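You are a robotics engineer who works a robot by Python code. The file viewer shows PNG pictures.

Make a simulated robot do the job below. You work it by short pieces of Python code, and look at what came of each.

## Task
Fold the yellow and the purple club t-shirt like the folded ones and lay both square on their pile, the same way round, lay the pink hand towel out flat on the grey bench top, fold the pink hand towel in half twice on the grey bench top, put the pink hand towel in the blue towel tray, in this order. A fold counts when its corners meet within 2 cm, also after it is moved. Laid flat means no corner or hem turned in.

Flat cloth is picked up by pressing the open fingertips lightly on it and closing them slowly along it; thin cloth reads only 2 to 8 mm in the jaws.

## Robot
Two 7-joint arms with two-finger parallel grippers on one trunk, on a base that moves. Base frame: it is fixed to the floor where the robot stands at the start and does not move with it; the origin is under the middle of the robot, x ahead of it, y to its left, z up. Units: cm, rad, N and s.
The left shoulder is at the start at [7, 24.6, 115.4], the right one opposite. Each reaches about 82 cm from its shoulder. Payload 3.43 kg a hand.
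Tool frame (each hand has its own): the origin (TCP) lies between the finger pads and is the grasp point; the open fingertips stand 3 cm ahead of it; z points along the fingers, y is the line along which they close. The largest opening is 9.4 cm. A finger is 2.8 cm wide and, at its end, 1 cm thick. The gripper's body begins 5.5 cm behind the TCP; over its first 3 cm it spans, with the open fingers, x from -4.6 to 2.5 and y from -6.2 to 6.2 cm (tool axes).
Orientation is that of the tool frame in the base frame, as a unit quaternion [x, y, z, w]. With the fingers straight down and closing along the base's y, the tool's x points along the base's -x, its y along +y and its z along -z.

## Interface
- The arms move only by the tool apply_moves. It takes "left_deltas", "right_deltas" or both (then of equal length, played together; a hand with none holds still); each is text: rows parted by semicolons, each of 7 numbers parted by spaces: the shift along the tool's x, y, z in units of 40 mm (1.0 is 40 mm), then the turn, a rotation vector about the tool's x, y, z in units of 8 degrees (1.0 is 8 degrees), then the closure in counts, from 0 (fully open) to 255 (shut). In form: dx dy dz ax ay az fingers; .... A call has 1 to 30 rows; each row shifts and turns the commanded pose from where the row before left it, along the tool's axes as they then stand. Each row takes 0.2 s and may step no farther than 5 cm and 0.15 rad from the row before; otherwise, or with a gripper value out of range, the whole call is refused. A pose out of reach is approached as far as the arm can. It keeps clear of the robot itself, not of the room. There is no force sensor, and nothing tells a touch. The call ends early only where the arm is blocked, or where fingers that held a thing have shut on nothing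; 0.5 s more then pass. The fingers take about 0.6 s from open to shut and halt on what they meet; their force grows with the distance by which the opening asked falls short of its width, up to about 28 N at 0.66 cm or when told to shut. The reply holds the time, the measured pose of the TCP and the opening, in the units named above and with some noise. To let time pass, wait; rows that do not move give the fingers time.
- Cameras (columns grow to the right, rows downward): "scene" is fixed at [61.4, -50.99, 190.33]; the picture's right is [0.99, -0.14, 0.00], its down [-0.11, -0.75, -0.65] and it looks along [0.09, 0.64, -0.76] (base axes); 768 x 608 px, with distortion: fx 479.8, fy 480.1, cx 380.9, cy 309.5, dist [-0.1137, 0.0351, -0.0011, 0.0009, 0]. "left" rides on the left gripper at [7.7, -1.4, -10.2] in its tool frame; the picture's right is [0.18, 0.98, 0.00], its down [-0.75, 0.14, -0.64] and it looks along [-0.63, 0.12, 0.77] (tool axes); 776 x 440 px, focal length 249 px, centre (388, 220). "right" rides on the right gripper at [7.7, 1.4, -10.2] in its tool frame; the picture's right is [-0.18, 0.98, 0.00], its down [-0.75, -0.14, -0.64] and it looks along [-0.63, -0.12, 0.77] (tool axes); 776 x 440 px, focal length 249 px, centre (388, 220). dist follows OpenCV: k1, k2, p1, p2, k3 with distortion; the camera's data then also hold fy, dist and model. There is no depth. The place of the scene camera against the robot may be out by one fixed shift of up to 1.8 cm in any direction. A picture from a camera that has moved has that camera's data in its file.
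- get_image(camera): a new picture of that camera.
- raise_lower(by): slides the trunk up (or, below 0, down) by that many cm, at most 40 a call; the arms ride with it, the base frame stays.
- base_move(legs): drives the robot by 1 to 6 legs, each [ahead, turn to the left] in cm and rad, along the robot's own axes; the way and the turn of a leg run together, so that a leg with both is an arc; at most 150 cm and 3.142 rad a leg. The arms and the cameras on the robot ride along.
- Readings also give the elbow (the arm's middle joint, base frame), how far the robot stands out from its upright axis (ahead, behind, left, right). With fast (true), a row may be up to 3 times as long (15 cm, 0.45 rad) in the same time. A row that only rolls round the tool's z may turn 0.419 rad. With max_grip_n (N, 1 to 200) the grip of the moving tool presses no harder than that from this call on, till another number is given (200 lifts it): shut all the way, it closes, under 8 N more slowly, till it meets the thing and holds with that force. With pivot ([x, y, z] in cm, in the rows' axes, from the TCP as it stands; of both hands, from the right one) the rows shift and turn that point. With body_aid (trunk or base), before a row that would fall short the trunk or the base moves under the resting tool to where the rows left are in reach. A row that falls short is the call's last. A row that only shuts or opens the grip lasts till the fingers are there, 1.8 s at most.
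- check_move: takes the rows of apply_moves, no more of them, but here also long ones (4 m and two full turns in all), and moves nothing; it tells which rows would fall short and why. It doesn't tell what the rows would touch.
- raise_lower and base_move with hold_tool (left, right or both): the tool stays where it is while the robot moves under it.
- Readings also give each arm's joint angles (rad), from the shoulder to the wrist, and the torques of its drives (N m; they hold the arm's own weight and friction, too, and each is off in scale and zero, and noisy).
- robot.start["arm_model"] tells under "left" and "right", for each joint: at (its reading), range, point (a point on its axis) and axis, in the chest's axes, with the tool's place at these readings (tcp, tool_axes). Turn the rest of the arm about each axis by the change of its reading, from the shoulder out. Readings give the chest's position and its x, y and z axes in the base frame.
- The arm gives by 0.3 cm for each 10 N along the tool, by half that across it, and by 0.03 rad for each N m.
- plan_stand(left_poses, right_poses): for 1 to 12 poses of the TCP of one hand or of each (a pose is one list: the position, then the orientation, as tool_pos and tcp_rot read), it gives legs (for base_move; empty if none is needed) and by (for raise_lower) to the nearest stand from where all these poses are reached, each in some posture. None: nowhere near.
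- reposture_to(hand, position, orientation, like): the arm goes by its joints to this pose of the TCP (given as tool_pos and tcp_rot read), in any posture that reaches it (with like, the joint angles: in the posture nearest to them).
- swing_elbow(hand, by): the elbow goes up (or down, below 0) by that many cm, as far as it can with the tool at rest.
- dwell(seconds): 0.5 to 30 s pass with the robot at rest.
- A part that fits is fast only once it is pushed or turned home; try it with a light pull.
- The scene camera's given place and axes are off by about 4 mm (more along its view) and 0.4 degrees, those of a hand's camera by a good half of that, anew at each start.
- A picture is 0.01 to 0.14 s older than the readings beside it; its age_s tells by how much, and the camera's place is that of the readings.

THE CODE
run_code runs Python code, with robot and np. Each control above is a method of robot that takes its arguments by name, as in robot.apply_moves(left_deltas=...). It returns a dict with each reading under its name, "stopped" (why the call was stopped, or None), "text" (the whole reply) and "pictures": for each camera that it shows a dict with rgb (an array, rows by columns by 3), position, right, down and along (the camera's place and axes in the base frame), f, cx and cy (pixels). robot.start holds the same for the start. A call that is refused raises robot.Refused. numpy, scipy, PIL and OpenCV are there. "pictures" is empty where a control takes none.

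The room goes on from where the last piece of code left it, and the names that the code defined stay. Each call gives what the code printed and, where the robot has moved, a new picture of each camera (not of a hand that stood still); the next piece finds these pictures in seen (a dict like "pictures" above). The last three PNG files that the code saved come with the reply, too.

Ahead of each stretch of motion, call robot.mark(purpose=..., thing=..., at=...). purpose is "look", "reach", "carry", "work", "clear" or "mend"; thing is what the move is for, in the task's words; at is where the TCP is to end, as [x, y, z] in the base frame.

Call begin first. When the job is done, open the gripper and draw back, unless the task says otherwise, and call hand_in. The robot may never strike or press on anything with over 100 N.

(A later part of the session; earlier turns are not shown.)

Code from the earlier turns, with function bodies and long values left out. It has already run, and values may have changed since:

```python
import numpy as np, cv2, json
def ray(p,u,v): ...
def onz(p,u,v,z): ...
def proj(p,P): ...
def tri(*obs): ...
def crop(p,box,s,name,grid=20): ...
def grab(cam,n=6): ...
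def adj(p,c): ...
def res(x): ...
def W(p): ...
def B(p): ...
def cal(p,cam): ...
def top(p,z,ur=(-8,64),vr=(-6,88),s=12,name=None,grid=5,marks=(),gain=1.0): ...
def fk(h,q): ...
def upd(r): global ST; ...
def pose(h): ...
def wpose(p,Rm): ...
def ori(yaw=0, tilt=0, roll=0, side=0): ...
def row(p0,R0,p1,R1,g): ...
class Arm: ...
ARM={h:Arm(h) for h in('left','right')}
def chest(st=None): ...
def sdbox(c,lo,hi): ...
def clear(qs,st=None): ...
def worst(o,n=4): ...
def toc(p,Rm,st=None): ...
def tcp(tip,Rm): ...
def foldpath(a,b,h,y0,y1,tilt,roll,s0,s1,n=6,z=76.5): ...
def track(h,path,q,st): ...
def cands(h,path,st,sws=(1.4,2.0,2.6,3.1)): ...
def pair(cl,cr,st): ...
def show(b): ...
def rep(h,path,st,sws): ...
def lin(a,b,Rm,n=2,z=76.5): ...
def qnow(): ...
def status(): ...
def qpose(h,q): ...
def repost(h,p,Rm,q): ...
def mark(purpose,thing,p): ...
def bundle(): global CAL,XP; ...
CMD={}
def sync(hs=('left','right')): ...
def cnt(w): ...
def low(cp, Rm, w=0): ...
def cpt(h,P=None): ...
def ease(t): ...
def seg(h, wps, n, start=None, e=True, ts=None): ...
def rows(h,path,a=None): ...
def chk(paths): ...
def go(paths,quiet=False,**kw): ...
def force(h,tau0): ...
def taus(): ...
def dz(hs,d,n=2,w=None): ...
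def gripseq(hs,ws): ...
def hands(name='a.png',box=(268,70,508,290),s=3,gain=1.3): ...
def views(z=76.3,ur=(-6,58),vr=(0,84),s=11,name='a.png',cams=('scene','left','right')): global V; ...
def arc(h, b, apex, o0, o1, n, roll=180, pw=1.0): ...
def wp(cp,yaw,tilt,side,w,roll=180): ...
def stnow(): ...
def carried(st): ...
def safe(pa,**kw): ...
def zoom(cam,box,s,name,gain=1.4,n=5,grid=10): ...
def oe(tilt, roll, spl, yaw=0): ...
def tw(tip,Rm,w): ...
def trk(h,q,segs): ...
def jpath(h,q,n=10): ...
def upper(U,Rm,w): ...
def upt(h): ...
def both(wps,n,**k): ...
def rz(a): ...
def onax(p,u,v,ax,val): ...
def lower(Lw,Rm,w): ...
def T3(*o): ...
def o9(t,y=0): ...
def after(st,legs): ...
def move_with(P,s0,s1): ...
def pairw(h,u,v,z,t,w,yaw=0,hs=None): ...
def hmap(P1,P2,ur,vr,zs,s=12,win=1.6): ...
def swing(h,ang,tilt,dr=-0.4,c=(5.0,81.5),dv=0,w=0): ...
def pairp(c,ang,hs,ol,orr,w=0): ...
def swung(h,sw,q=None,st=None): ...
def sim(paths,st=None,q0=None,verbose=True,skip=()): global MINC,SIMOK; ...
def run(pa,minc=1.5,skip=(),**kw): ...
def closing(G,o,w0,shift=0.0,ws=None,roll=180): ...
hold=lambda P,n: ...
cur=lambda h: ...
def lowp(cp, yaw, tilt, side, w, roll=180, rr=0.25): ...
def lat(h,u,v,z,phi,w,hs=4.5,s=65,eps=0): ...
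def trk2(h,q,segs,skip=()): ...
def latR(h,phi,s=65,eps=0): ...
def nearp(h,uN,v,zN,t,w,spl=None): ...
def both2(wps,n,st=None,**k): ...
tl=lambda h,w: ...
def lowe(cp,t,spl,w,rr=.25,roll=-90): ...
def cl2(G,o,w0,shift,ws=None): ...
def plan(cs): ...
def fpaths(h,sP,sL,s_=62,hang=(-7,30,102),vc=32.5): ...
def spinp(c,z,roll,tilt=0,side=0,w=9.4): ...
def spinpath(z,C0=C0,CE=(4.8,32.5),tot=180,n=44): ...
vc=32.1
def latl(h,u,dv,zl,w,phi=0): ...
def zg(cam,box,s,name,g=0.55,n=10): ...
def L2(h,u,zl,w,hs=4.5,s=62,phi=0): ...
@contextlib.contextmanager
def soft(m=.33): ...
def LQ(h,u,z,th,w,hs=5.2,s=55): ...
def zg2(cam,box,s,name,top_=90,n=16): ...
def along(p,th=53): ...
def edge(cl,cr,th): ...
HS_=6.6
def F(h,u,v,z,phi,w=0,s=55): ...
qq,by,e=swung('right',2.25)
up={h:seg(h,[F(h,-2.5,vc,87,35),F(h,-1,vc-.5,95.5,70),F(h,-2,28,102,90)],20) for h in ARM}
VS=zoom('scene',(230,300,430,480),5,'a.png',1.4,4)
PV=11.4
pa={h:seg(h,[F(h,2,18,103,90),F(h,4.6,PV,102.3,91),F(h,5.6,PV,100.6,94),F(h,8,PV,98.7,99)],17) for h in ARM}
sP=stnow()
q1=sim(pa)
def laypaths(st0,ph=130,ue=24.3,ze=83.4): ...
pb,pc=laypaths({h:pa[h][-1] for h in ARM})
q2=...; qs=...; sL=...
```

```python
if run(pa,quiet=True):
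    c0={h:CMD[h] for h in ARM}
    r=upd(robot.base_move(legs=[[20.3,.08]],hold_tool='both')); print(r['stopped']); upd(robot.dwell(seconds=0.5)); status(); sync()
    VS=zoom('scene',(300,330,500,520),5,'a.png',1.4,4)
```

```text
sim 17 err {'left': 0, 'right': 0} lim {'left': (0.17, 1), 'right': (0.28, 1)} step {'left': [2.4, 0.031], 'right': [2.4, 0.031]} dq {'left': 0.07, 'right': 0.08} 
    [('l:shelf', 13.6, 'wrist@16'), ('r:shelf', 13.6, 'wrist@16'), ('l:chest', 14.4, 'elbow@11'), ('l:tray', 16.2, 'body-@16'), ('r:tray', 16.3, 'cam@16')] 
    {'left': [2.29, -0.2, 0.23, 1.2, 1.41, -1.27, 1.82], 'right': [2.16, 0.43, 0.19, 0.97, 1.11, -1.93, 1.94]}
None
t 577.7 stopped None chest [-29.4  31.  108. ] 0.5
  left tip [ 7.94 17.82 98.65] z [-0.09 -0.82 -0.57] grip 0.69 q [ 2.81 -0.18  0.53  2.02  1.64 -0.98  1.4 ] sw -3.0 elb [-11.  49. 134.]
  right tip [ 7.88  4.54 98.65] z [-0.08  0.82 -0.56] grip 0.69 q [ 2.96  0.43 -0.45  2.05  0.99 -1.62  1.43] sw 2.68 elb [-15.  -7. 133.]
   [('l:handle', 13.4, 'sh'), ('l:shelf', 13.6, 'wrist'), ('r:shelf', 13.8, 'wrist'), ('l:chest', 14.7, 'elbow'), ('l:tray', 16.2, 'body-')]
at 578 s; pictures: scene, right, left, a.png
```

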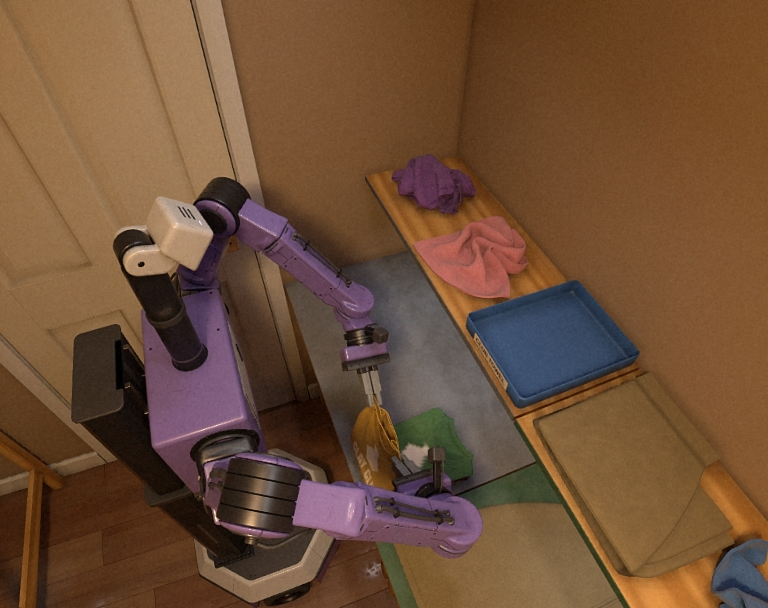

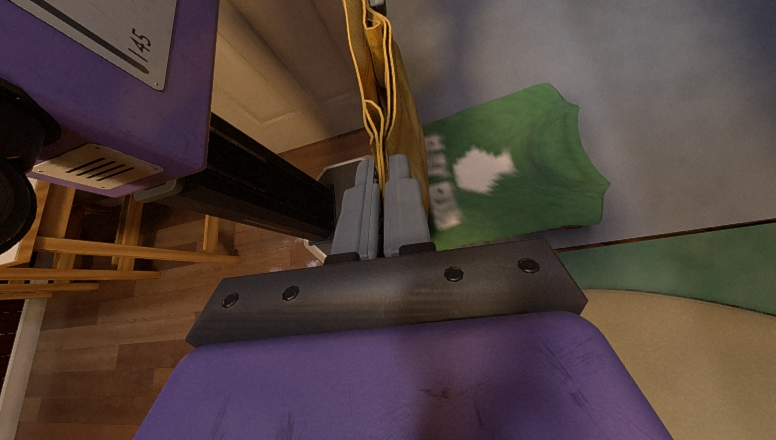

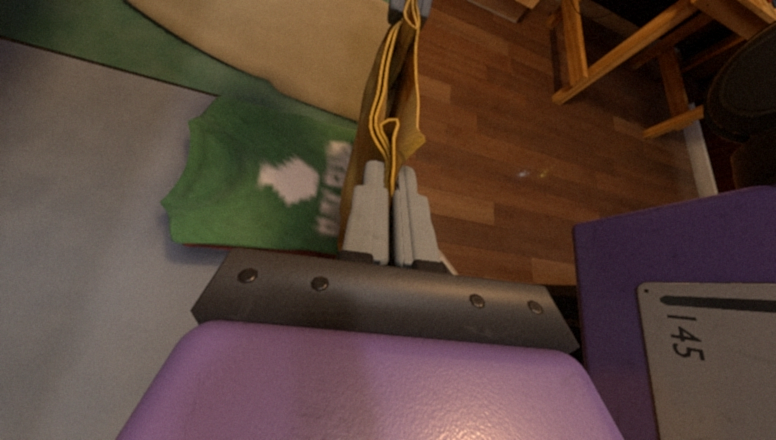

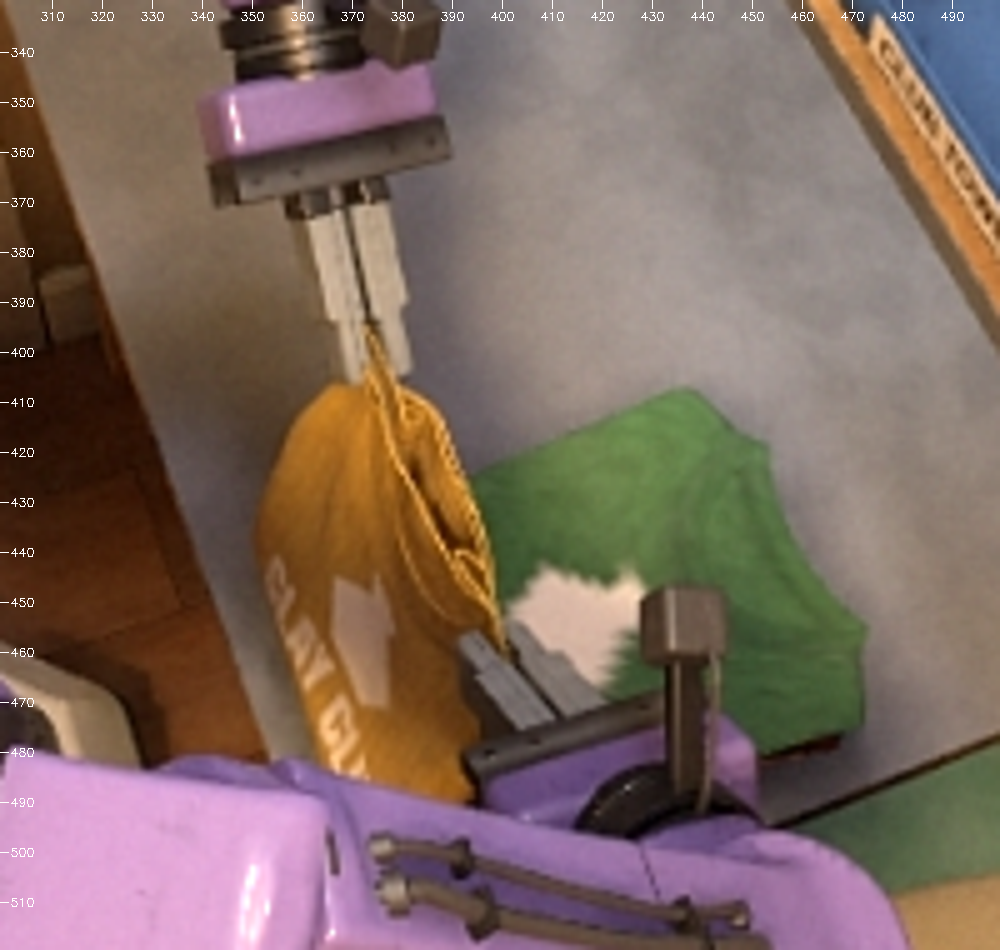

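```python
pb={h:seg(h,[F(h,12.5,PV,94.9,103),F(h,17.5,PV,89.8,109),F(h,21,PV,86.3,117),F(h,24.0,PV,83.4,130)],17) for h in ARM}
run(pb,minc=1.5)
VS=zoom('scene',(340,380,500,530),6,'a.png',1.4,6); top(VS,81.5,(-2,34),(-4,26),26,'b.png',gain=1.3)
```

```text
sim 17 err {'left': 0, 'right': 0.01} lim {'left': (0.13, 2), 'right': (0.04, 1)} step {'left': [2.0, 0.058], 'right': [2.0, 0.058]} dq {'left': 0.11, 'right': 0.11} 
    [('r:shelf', 3.8, 'wrist@9'), ('l:shelf', 3.8, 'wrist@9'), ('r:pile', 5.2, 'body+@16'), ('l:pile', 5.4, 'body-@16'), ('l:bench', 6.5, 'body-@16')] 
    {'left': [1.73, -0.26, 0.25, 0.77, 1.4, -1.56, 2.28], 'right': [1.76, 0.46, 0.19, 0.81, 1.26, -2.2, 2.3]}
err {'left': ([-0.08, 0.0, 0.02], 0.006), 'right': ([-0.07, -0.0, -0.04], 0.004)}
t 581.7 stopped None chest [-29.5  31.  108. ] 0.5
  left tip [23.93 18.01 83.41] z [-0.37 -0.82 -0.44] grip 0.69 q [ 1.73 -0.23  0.33  0.79  1.3  -1.52  2.28] sw 2.94 elb [  6.  48. 110.]
  right tip [23.93  4.79 83.35] z [-0.37  0.82 -0.44] grip 0.69 q [ 1.76  0.46  0.17  0.82  1.27 -2.19  2.29] sw 2.78 elb [  4.  -6. 110.]
   [('l:shelf', 5.1, 'fa2'), ('r:pile', 5.2, 'body+'), ('r:shelf', 5.3, 'fa2'), ('l:pile', 5.5, 'body-'), ('r:bench', 6.5, 'body+')]
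at 583 s; pictures: scene, right, left, a.png, b.png
```

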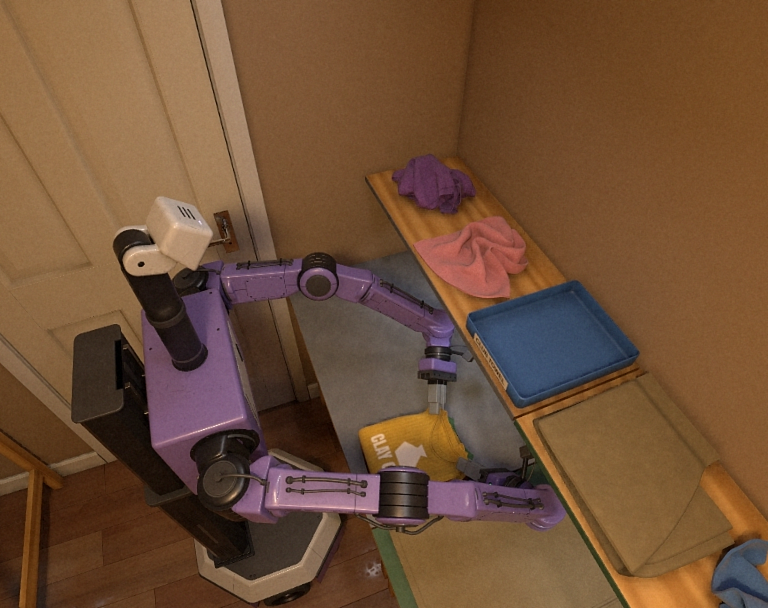

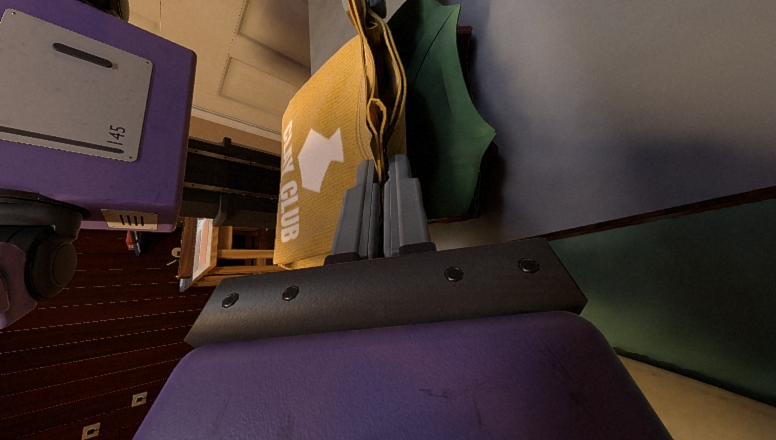

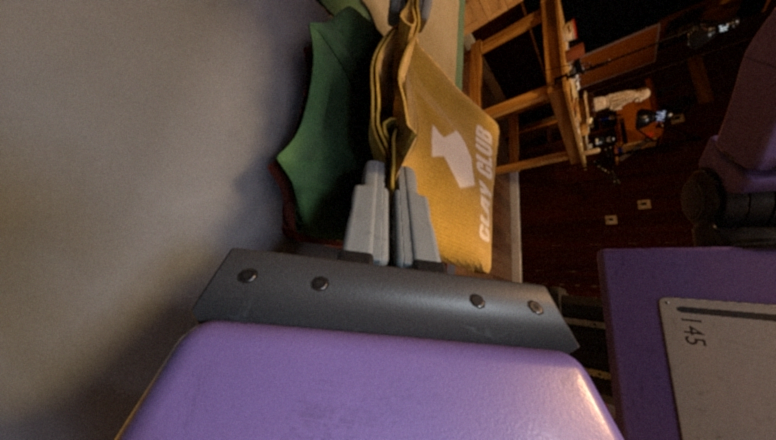

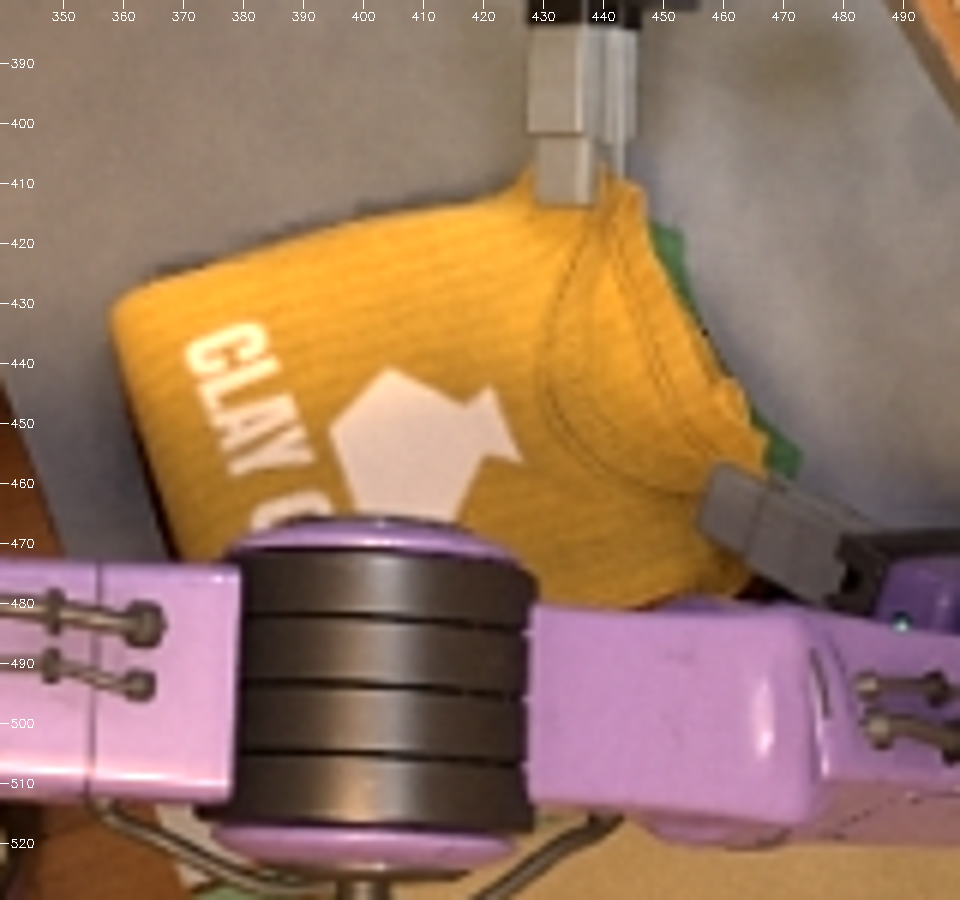

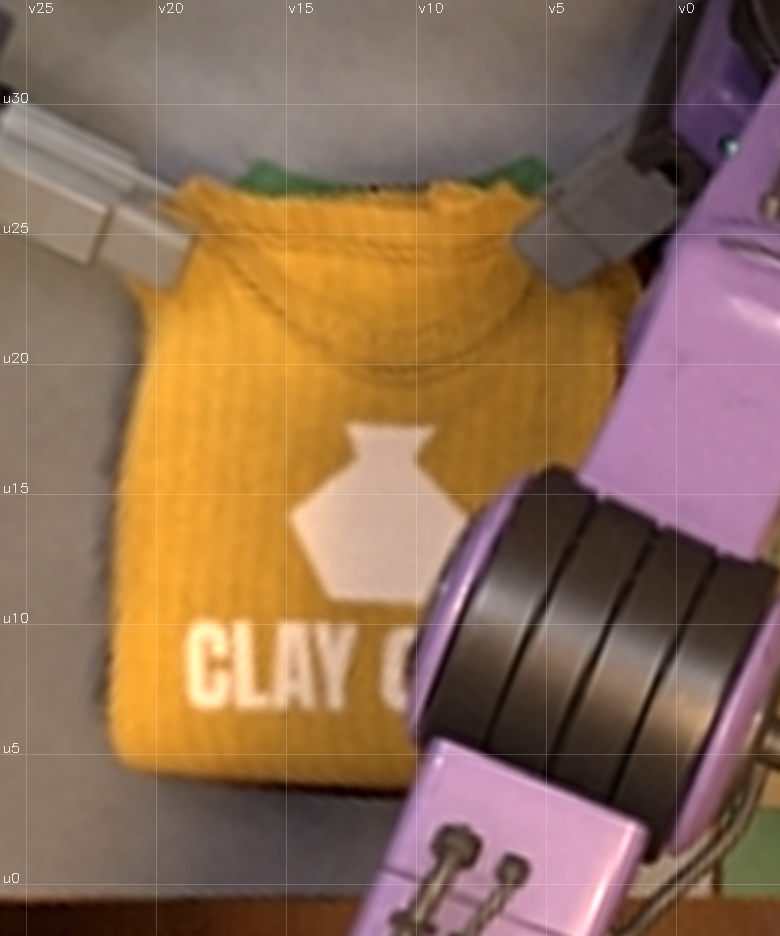

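```python
PV=11.2; ph=136
pc={h:seg(h,[F(h,24.8,PV,83.2,ph)],3)for h in ARM}
pc={h:pc[h]+seg(h,[lat(h,25.2,PV,83.2,ph,2.6,hs=HS_,s=55),lat(h,25.2,PV,83.3,ph,2.8,hs=11.5,s=55),lat(h,21,PV,87,ph-22,2.8,hs=13.5,s=55)],15,start=pc[h][-1],ts=[0,.25,.6,1]) for h in ARM}
mark('clear','yellow club t-shirt',pc['right'][-1][0])
run(pc,minc=1.5)
VS=zoom('scene',(340,380,500,530),6,'a.png',1.4,6); top(VS,81.5,(-2,34),(-4,26),26,'b.png',gain=1.3)
```

```text
sim 18 err {'left': 0, 'right': 0.6} lim {'left': (0.14, 2), 'right': (0.0, 6)} step {'left': [1.6, 0.08], 'right': [1.6, 0.08]} dq {'left': 0.16, 'right': 0.38} 
    [('l:shelf', 3.3, 'fa3@16'), ('r:shelf', 4.0, 'wrist@17'), ('l:pile', 4.9, 'body-@2'), ('r:pile', 5.0, 'body+@2'), ('r:bench', 5.7, 'body+@5')] 
    {'left': [2.13, -0.07, 0.3, 1.41, 1.31, -1.25, 1.73], 'right': [2.08, 0.66, 0.05, 1.12, 1.01, -1.98, 1.89]}
NOT RUN: clearance/limits
at 583 s; pictures: a.png, b.png
```

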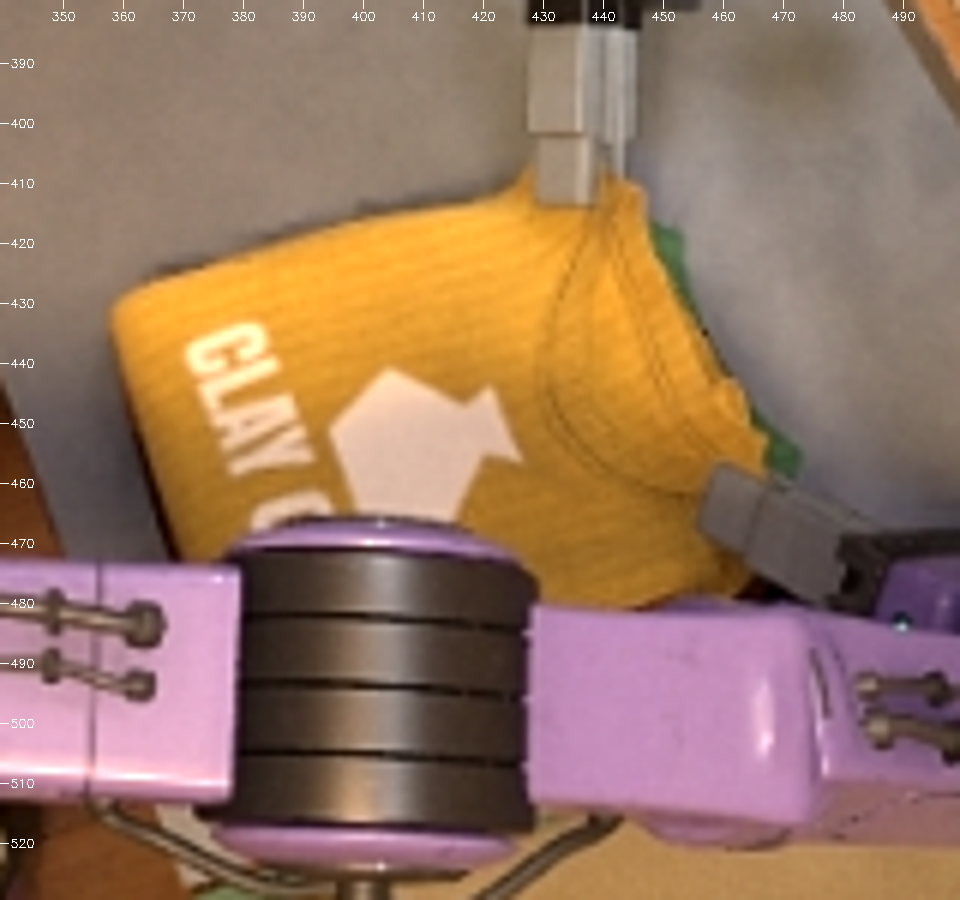

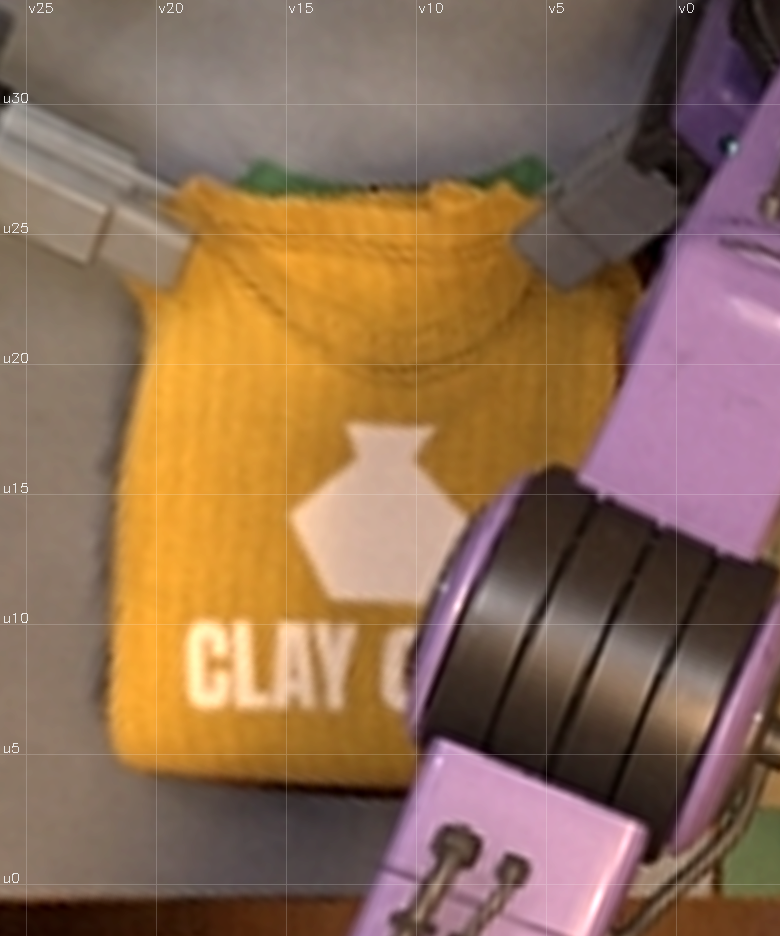

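```python
ph=131
pc={h:seg(h,[F(h,24.6,PV,83.2,ph)],3)for h in ARM}
pc={h:pc[h]+seg(h,[lat(h,25.0,PV,83.2,ph,2.6,hs=HS_,s=55),lat(h,24.9,PV,83.3,ph-3,2.8,hs=11.5,s=55),lat(h,21,PV,87,ph-18,2.8,hs=13.5,s=55)],15,start=pc[h][-1],ts=[0,.25,.6,1]) for h in ARM}
run(pc,minc=1.5)
VS=zoom('scene',(340,380,500,530),6,'a.png',1.4,6); top(VS,81.5,(-2,34),(-4,26),26,'b.png',gain=1.3)
```

```text
sim 18 err {'left': 0.01, 'right': 0.01} lim {'left': (0.16, 2), 'right': (0.39, 6)} step {'left': [1.6, 0.055], 'right': [1.6, 0.055]} dq {'left': 0.12, 'right': 0.17} 
    [('l:shelf', 3.4, 'fa3@16'), ('r:shelf', 4.0, 'wrist@17'), ('l:pile', 5.2, 'body-@2'), ('r:pile', 5.2, 'body+@0'), ('r:bench', 6.2, 'body+@2')] 
    {'left': [2.14, -0.08, 0.3, 1.43, 1.31, -1.24, 1.7], 'right': [2.09, 0.61, -0.03, 1.13, 1.09, -1.98, 1.83]}
err {'left': ([-0.05, -0.0, -0.0], 0.004), 'right': ([0.02, -0.04, -0.08], 0.003)}
t 587.2 stopped None chest [-29.4  31.  108.1] 0.5
  left tip [20.96 24.69 87.  ] z [-0.22 -0.82 -0.53] grip 2.66 q [ 2.14 -0.08  0.29  1.44  1.33 -1.24  1.69] sw 3.01 elb [  3.  53. 121.]
  right tip [21.03 -2.33 86.92] z [-0.22  0.82 -0.53] grip 2.88 q [ 2.09  0.6  -0.04  1.13  1.11 -1.99  1.82] sw 2.75 elb [  0. -10. 117.]
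   [('l:shelf', 3.6, 'fa3'), ('r:shelf', 4.2, 'wrist'), ('l:tray', 10.6, 'cam'), ('r:bench', 11.5, 'body+'), ('l:bench', 11.7, 'body-')]
at 587 s; pictures: scene, right, left, a.png, b.png
```

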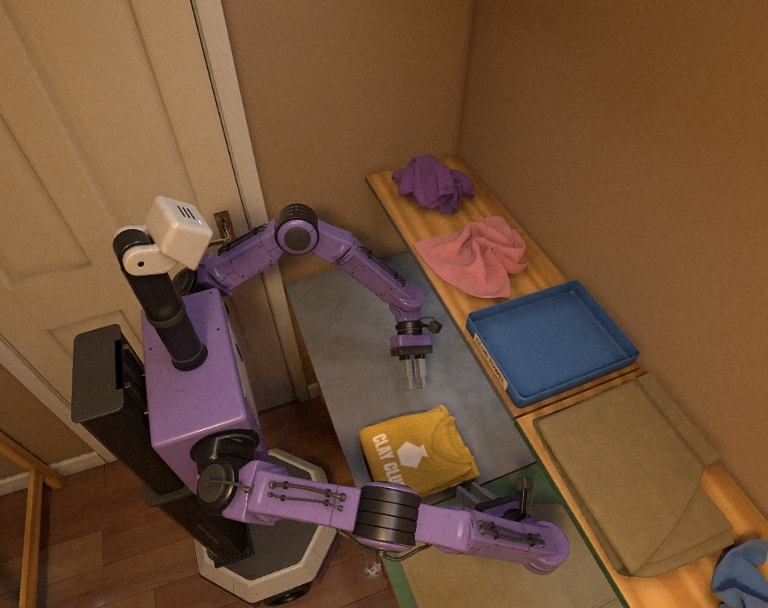

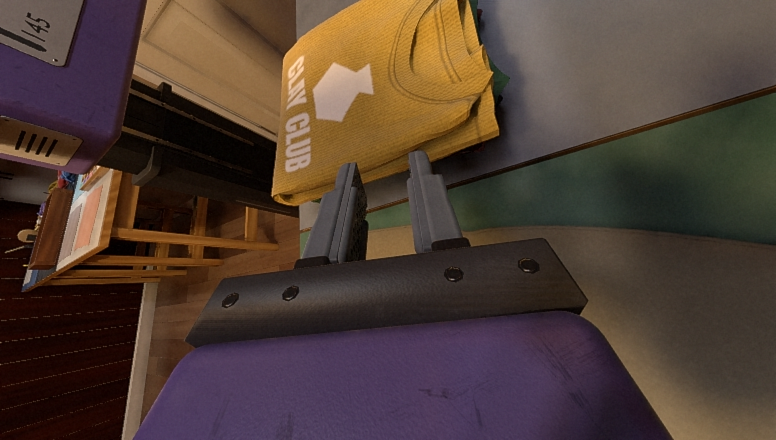

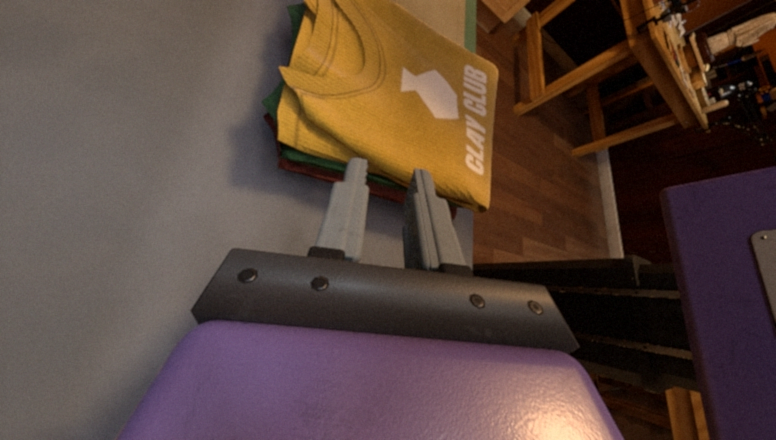

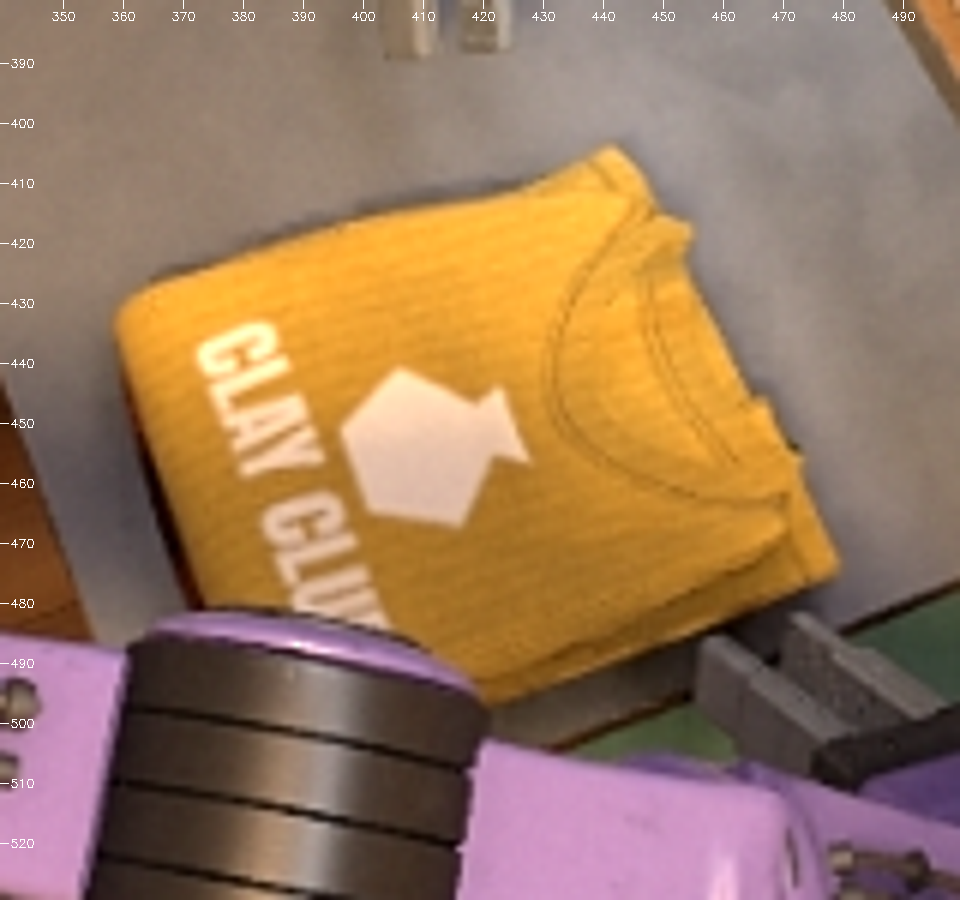

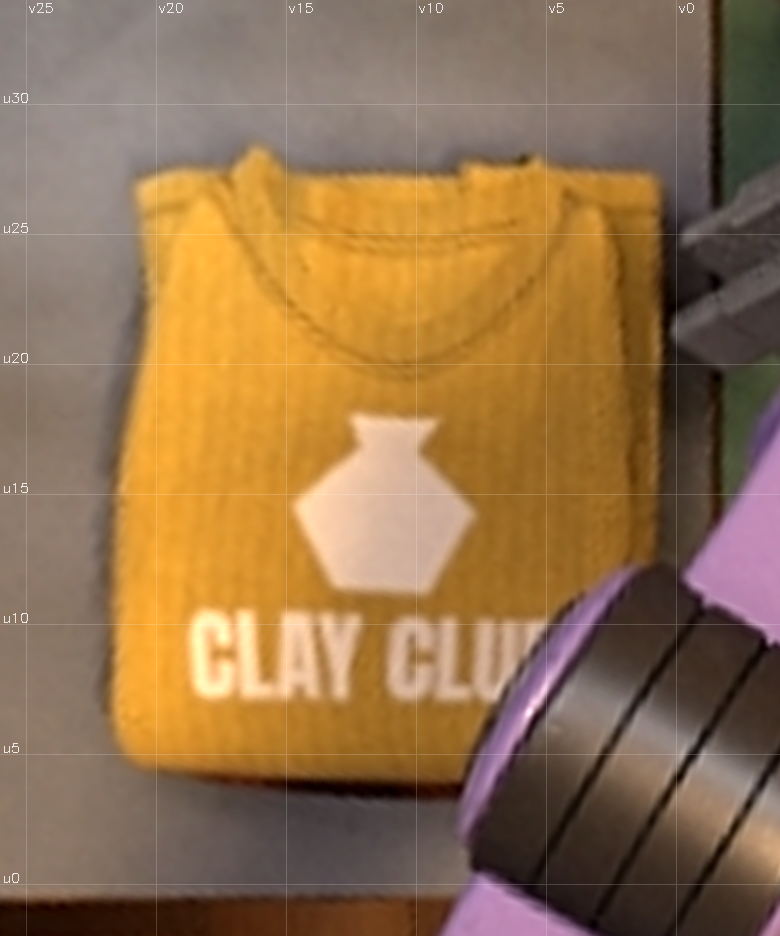

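```python
VL=zoom('left',(255,0,425,190),6,'a.png',1.6,8); VR=zoom('right',(370,0,540,190),6,'b.png',1.5,8); VS=zoom('scene',(415,395,490,490),12,'c.png',1.4,12,grid=5)
```

```text
at 587 s; pictures: a.png, b.png, c.png
```

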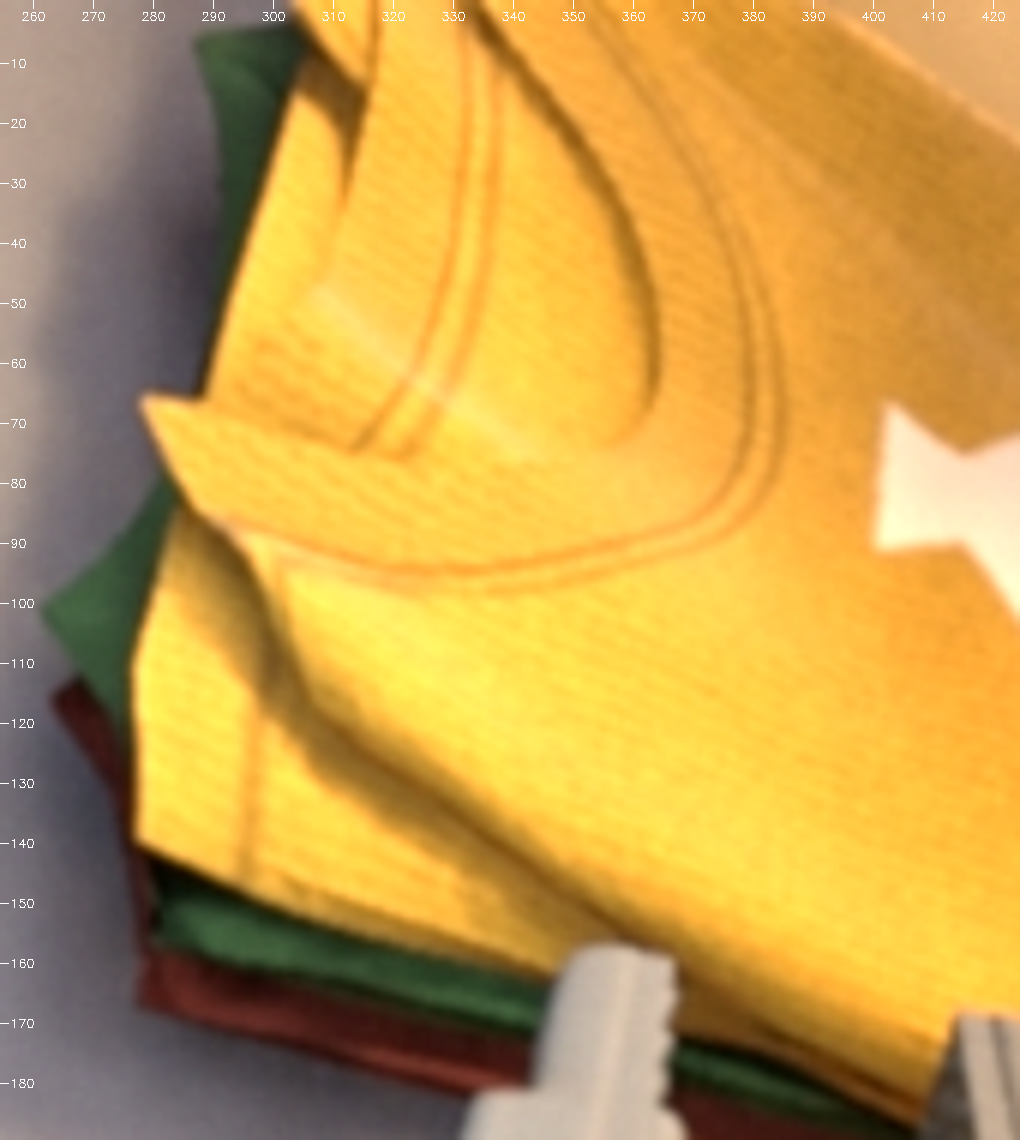

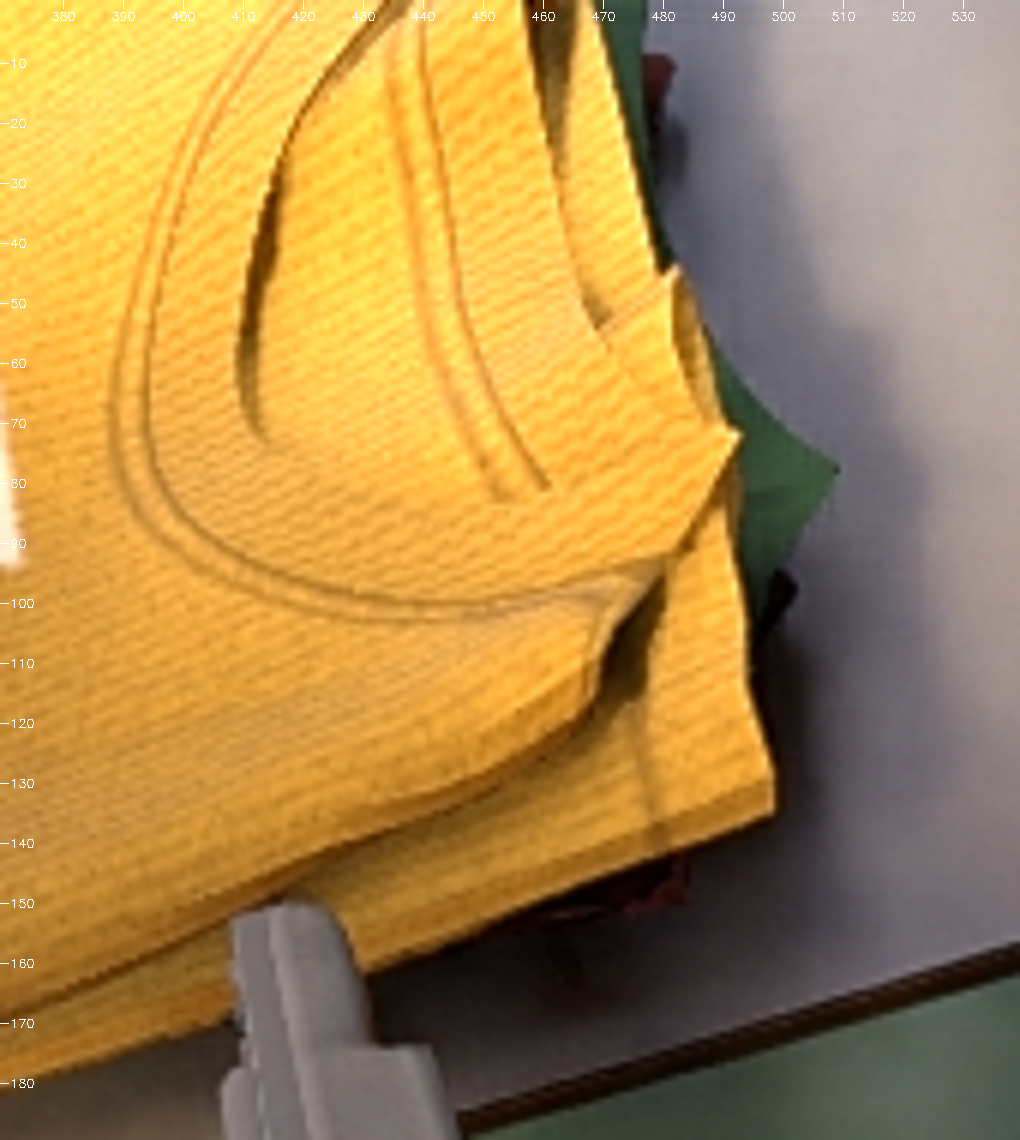

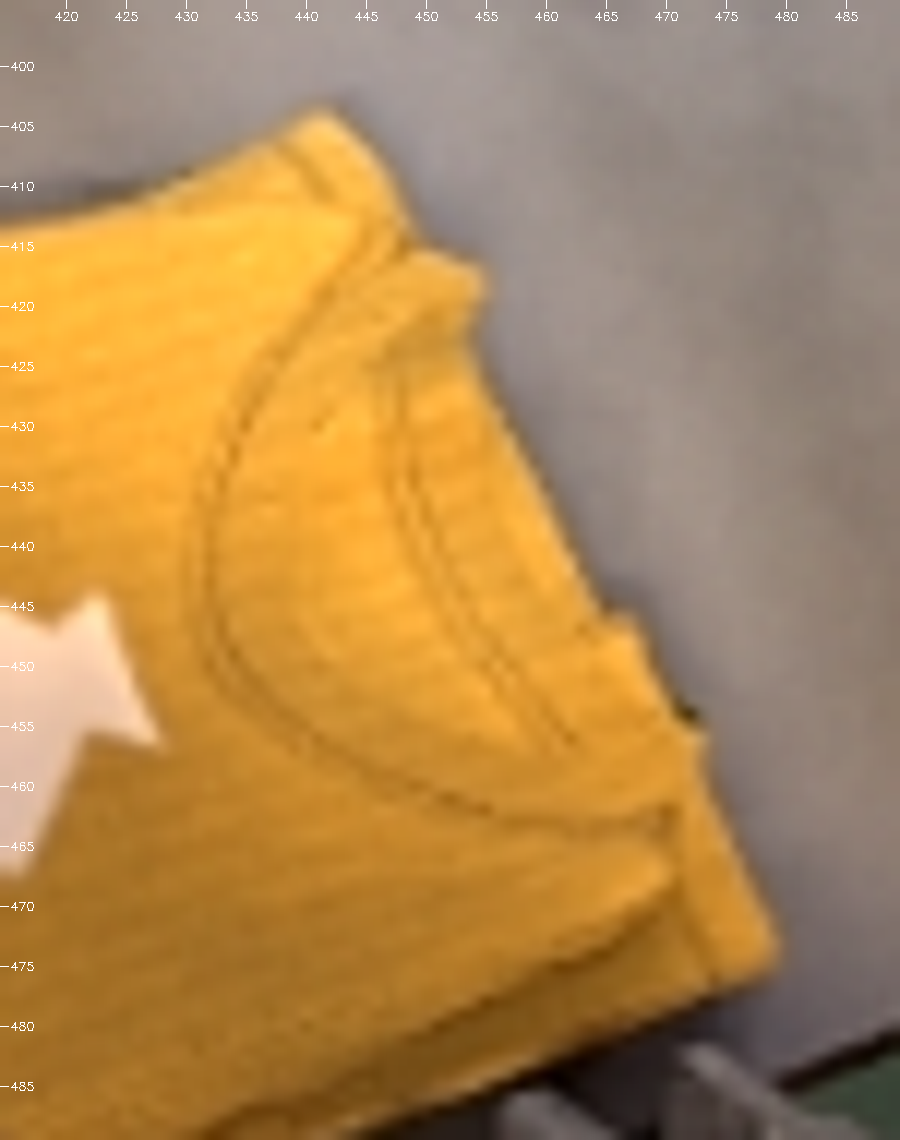

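```python
for nm,a,b in(('hem L',(VL,277,139),(VS,441,403.5)),('neck L',(VL,278,66),(VS,455,418)),('collar seam L',(VL,290,86),(VS,448.5,414.5)),('hem R',(VR,498,133),(VS,479.5,474.5)),('neck R',(VR,493,72),(VS,473.5,456)),('collar seam R',(VR,480,92),(VS,471,461.5)),('flapR',(VR,482,44),(VS,467,446)),('jar neck L',(VL,400,91),(VS,423,444)),('jar neck R',(VR,378,93),(VS,428,457))):
    print(nm,T3(a,b))
print('sh L',[B(onz(VL,304,115,z)).round(1) for z in(81,81.5,82)],'sh R',[B(onz(VR,467,117,z)).round(1) for z in(81,81.5,82)])
print('scene sh L',[B(onz(VS,444,412,z)).round(1) for z in(81.5,82,82.5)],'R',[B(onz(VS,470,469,z)).round(1) for z in(81,81.5,82)])
print('green',B(onz(VL,262,101,79.2)).round(1),B(onz(VL,280,155,79)).round(1))
```

```text
hem L (array([27. , 21.2, 80.9]), [0.01, 0.01])
neck L (array([28.2, 15.8, 81.7]), [0.02, 0.02])
collar seam L (array([27.1, 17.2, 82. ]), [0.01, 0.01])
hem R (array([27.6,  1.1, 80.4]), [0.07, 0.07])
neck R (array([28.2,  5.5, 81.2]), [0.18, 0.18])
collar seam R (array([27.1,  4.5, 81. ]), [0.14, 0.14])
flapR (array([28. ,  8.4, 81.2]), [0.2, 0.2])
jar neck L (array([17.9, 12.3, 82.1]), [0.07, 0.07])
jar neck R (array([18.2,  9.5, 80.9]), [0.27, 0.27])
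sh L [array([25.6, 18.4, 81. ]), array([25.7, 18.7, 81.5]), array([25.7, 19.1, 82. ])] sh R [array([25.9,  3.1, 81. ]), array([25.9,  2.8, 81.5]), array([26. ,  2.4, 82. ])]
scene sh L [array([26.5, 18.5, 81.5]), array([26.3, 18.2, 82. ]), array([26.2, 18. , 82.5])] R [array([25.9,  2.9, 81. ]), array([25.7,  2.7, 81.5]), array([25.6,  2.6, 82. ])]
green [28.7 17.5 79.2] [26.5 21.4 79. ]
at 587 s; pictures: none, as the robot has not moved
```

```python
for roll in(180,0):
  print('== roll',roll)
  for h,v,side in(('left',18.4,0),('right',4.3,0)):
    P1=lowp([23.8,v,86],0,20,side,3,roll=roll); P2=lowp([23.8,v,80.7],0,20,side,3,roll=roll)
    p=seg(h,[P1,P2],22,ts=[0,.75,1]); qq=sim({h:p},skip=('arms',))
```

```text
== roll 180
sim 22 err {'left': 9.63} lim {'left': (0.0, 2)} step {'left': [1.1, 0.127]} dq {'left': 0.37} 
    [('l:shelf', 3.6, 'wrist@2'), ('r:shelf', 4.2, 'wrist@0'), ('l:tray', 6.4, 'cam@9'), ('l:pile', 7.8, 'body+@21'), ('l:bench', 9.6, 'body-@21')] 
    {'left': [2.41, -0.4, 0.45, 1.74, 0.69, -0.08, 3.0]}
sim 22 err {'right': 0.01} lim {'right': (0.03, 2)} step {'right': [1.1, 0.127]} dq {'right': 0.16} 
    [('r:shelf', 3.6, 'wrist@2'), ('l:shelf', 3.6, 'fa3@0'), ('r:tray', 6.0, 'cam@14'), ('r:pile', 7.8, 'body-@21'), ('l:tray', 10.6, 'cam@0')] 
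    {'right': [2.46, -0.28, -0.22, 1.99, 1.32, -0.41, 2.19]}
== roll 0
sim 22 err {'left': 0.01} lim {'left': (0.0, 2)} step {'left': [1.1, 0.174]} dq {'left': 0.21} 
    [('l:shelf', -2.8, 'wrist@7'), ('l:tray', 0.1, 'wrist@9'), ('r:shelf', 4.2, 'wrist@0'), ('l:pile', 8.5, 'body-@21'), ('r:bench', 11.5, 'body+@0')] 
    {'left': [2.1, -0.4, 0.74, 1.24, -0.74, -0.96, 1.59]}
sim 22 err {'right': 0.01} lim {'right': (0.32, 1)} step {'right': [1.1, 0.174]} dq {'right': 0.16} 
    [('r:shelf', -2.8, 'wrist@7'), ('r:tray', 0.7, 'wrist@9'), ('l:shelf', 3.6, 'fa3@0'), ('r:pile', 8.5, 'body+@21'), ('l:tray', 10.6, 'cam@0')] 
    {'right': [2.5, 0.06, -0.04, 1.99, 0.04, -0.19, -0.01]}
at 587 s; pictures: none, as the robot has not moved
```

```python
pr=seg('right',[tw([19,6,90],ori(0,3,235,22),3),lowp([23.9,18.6,83.6],0,20,0,3)],20,ts=[0,.45,1])
pl=seg('left',[tw([20,34,86],latR('left',108,62),3)],20)
mark('work','yellow club t-shirt',[23,18.5,84])
run({'left':pl,'right':pr})
VR=zoom('right',(290,60,490,240),5,'a.png',1.5,5); VL=zoom('left',(270,40,470,200),5,'b.png',1.5,5); top(VR,81.3,(18,32),(10,26),50,'c.png',gain=1.4,grid=1)
```

```text
sim 20 err {'left': 0.01, 'right': 18.52} lim {'left': (0.32, 2), 'right': (0.0, 2)} step {'left': [0.6, 0.01], 'right': [1.7, 0.333]} dq {'left': 0.02, 'right': 0.4} 
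    [('r:tray', 3.3, 'cam@8'), ('r:shelf', 3.4, 'cam@8'), ('l:shelf', 3.6, 'fa3@0'), ('l:bench', 9.9, 'body-@19'), ('r:pile', 10.5, 'body+@19')] 
    {'left': [2.16, 0.15, 0.2, 1.62, 1.35, -1.28, 1.4], 'right': [2.61, -0.4, 0.11, 1.95, 0.73, -0.35, 3.0]}
NOT RUN: clearance/limits
at 587 s; pictures: a.png, b.png, c.png
```

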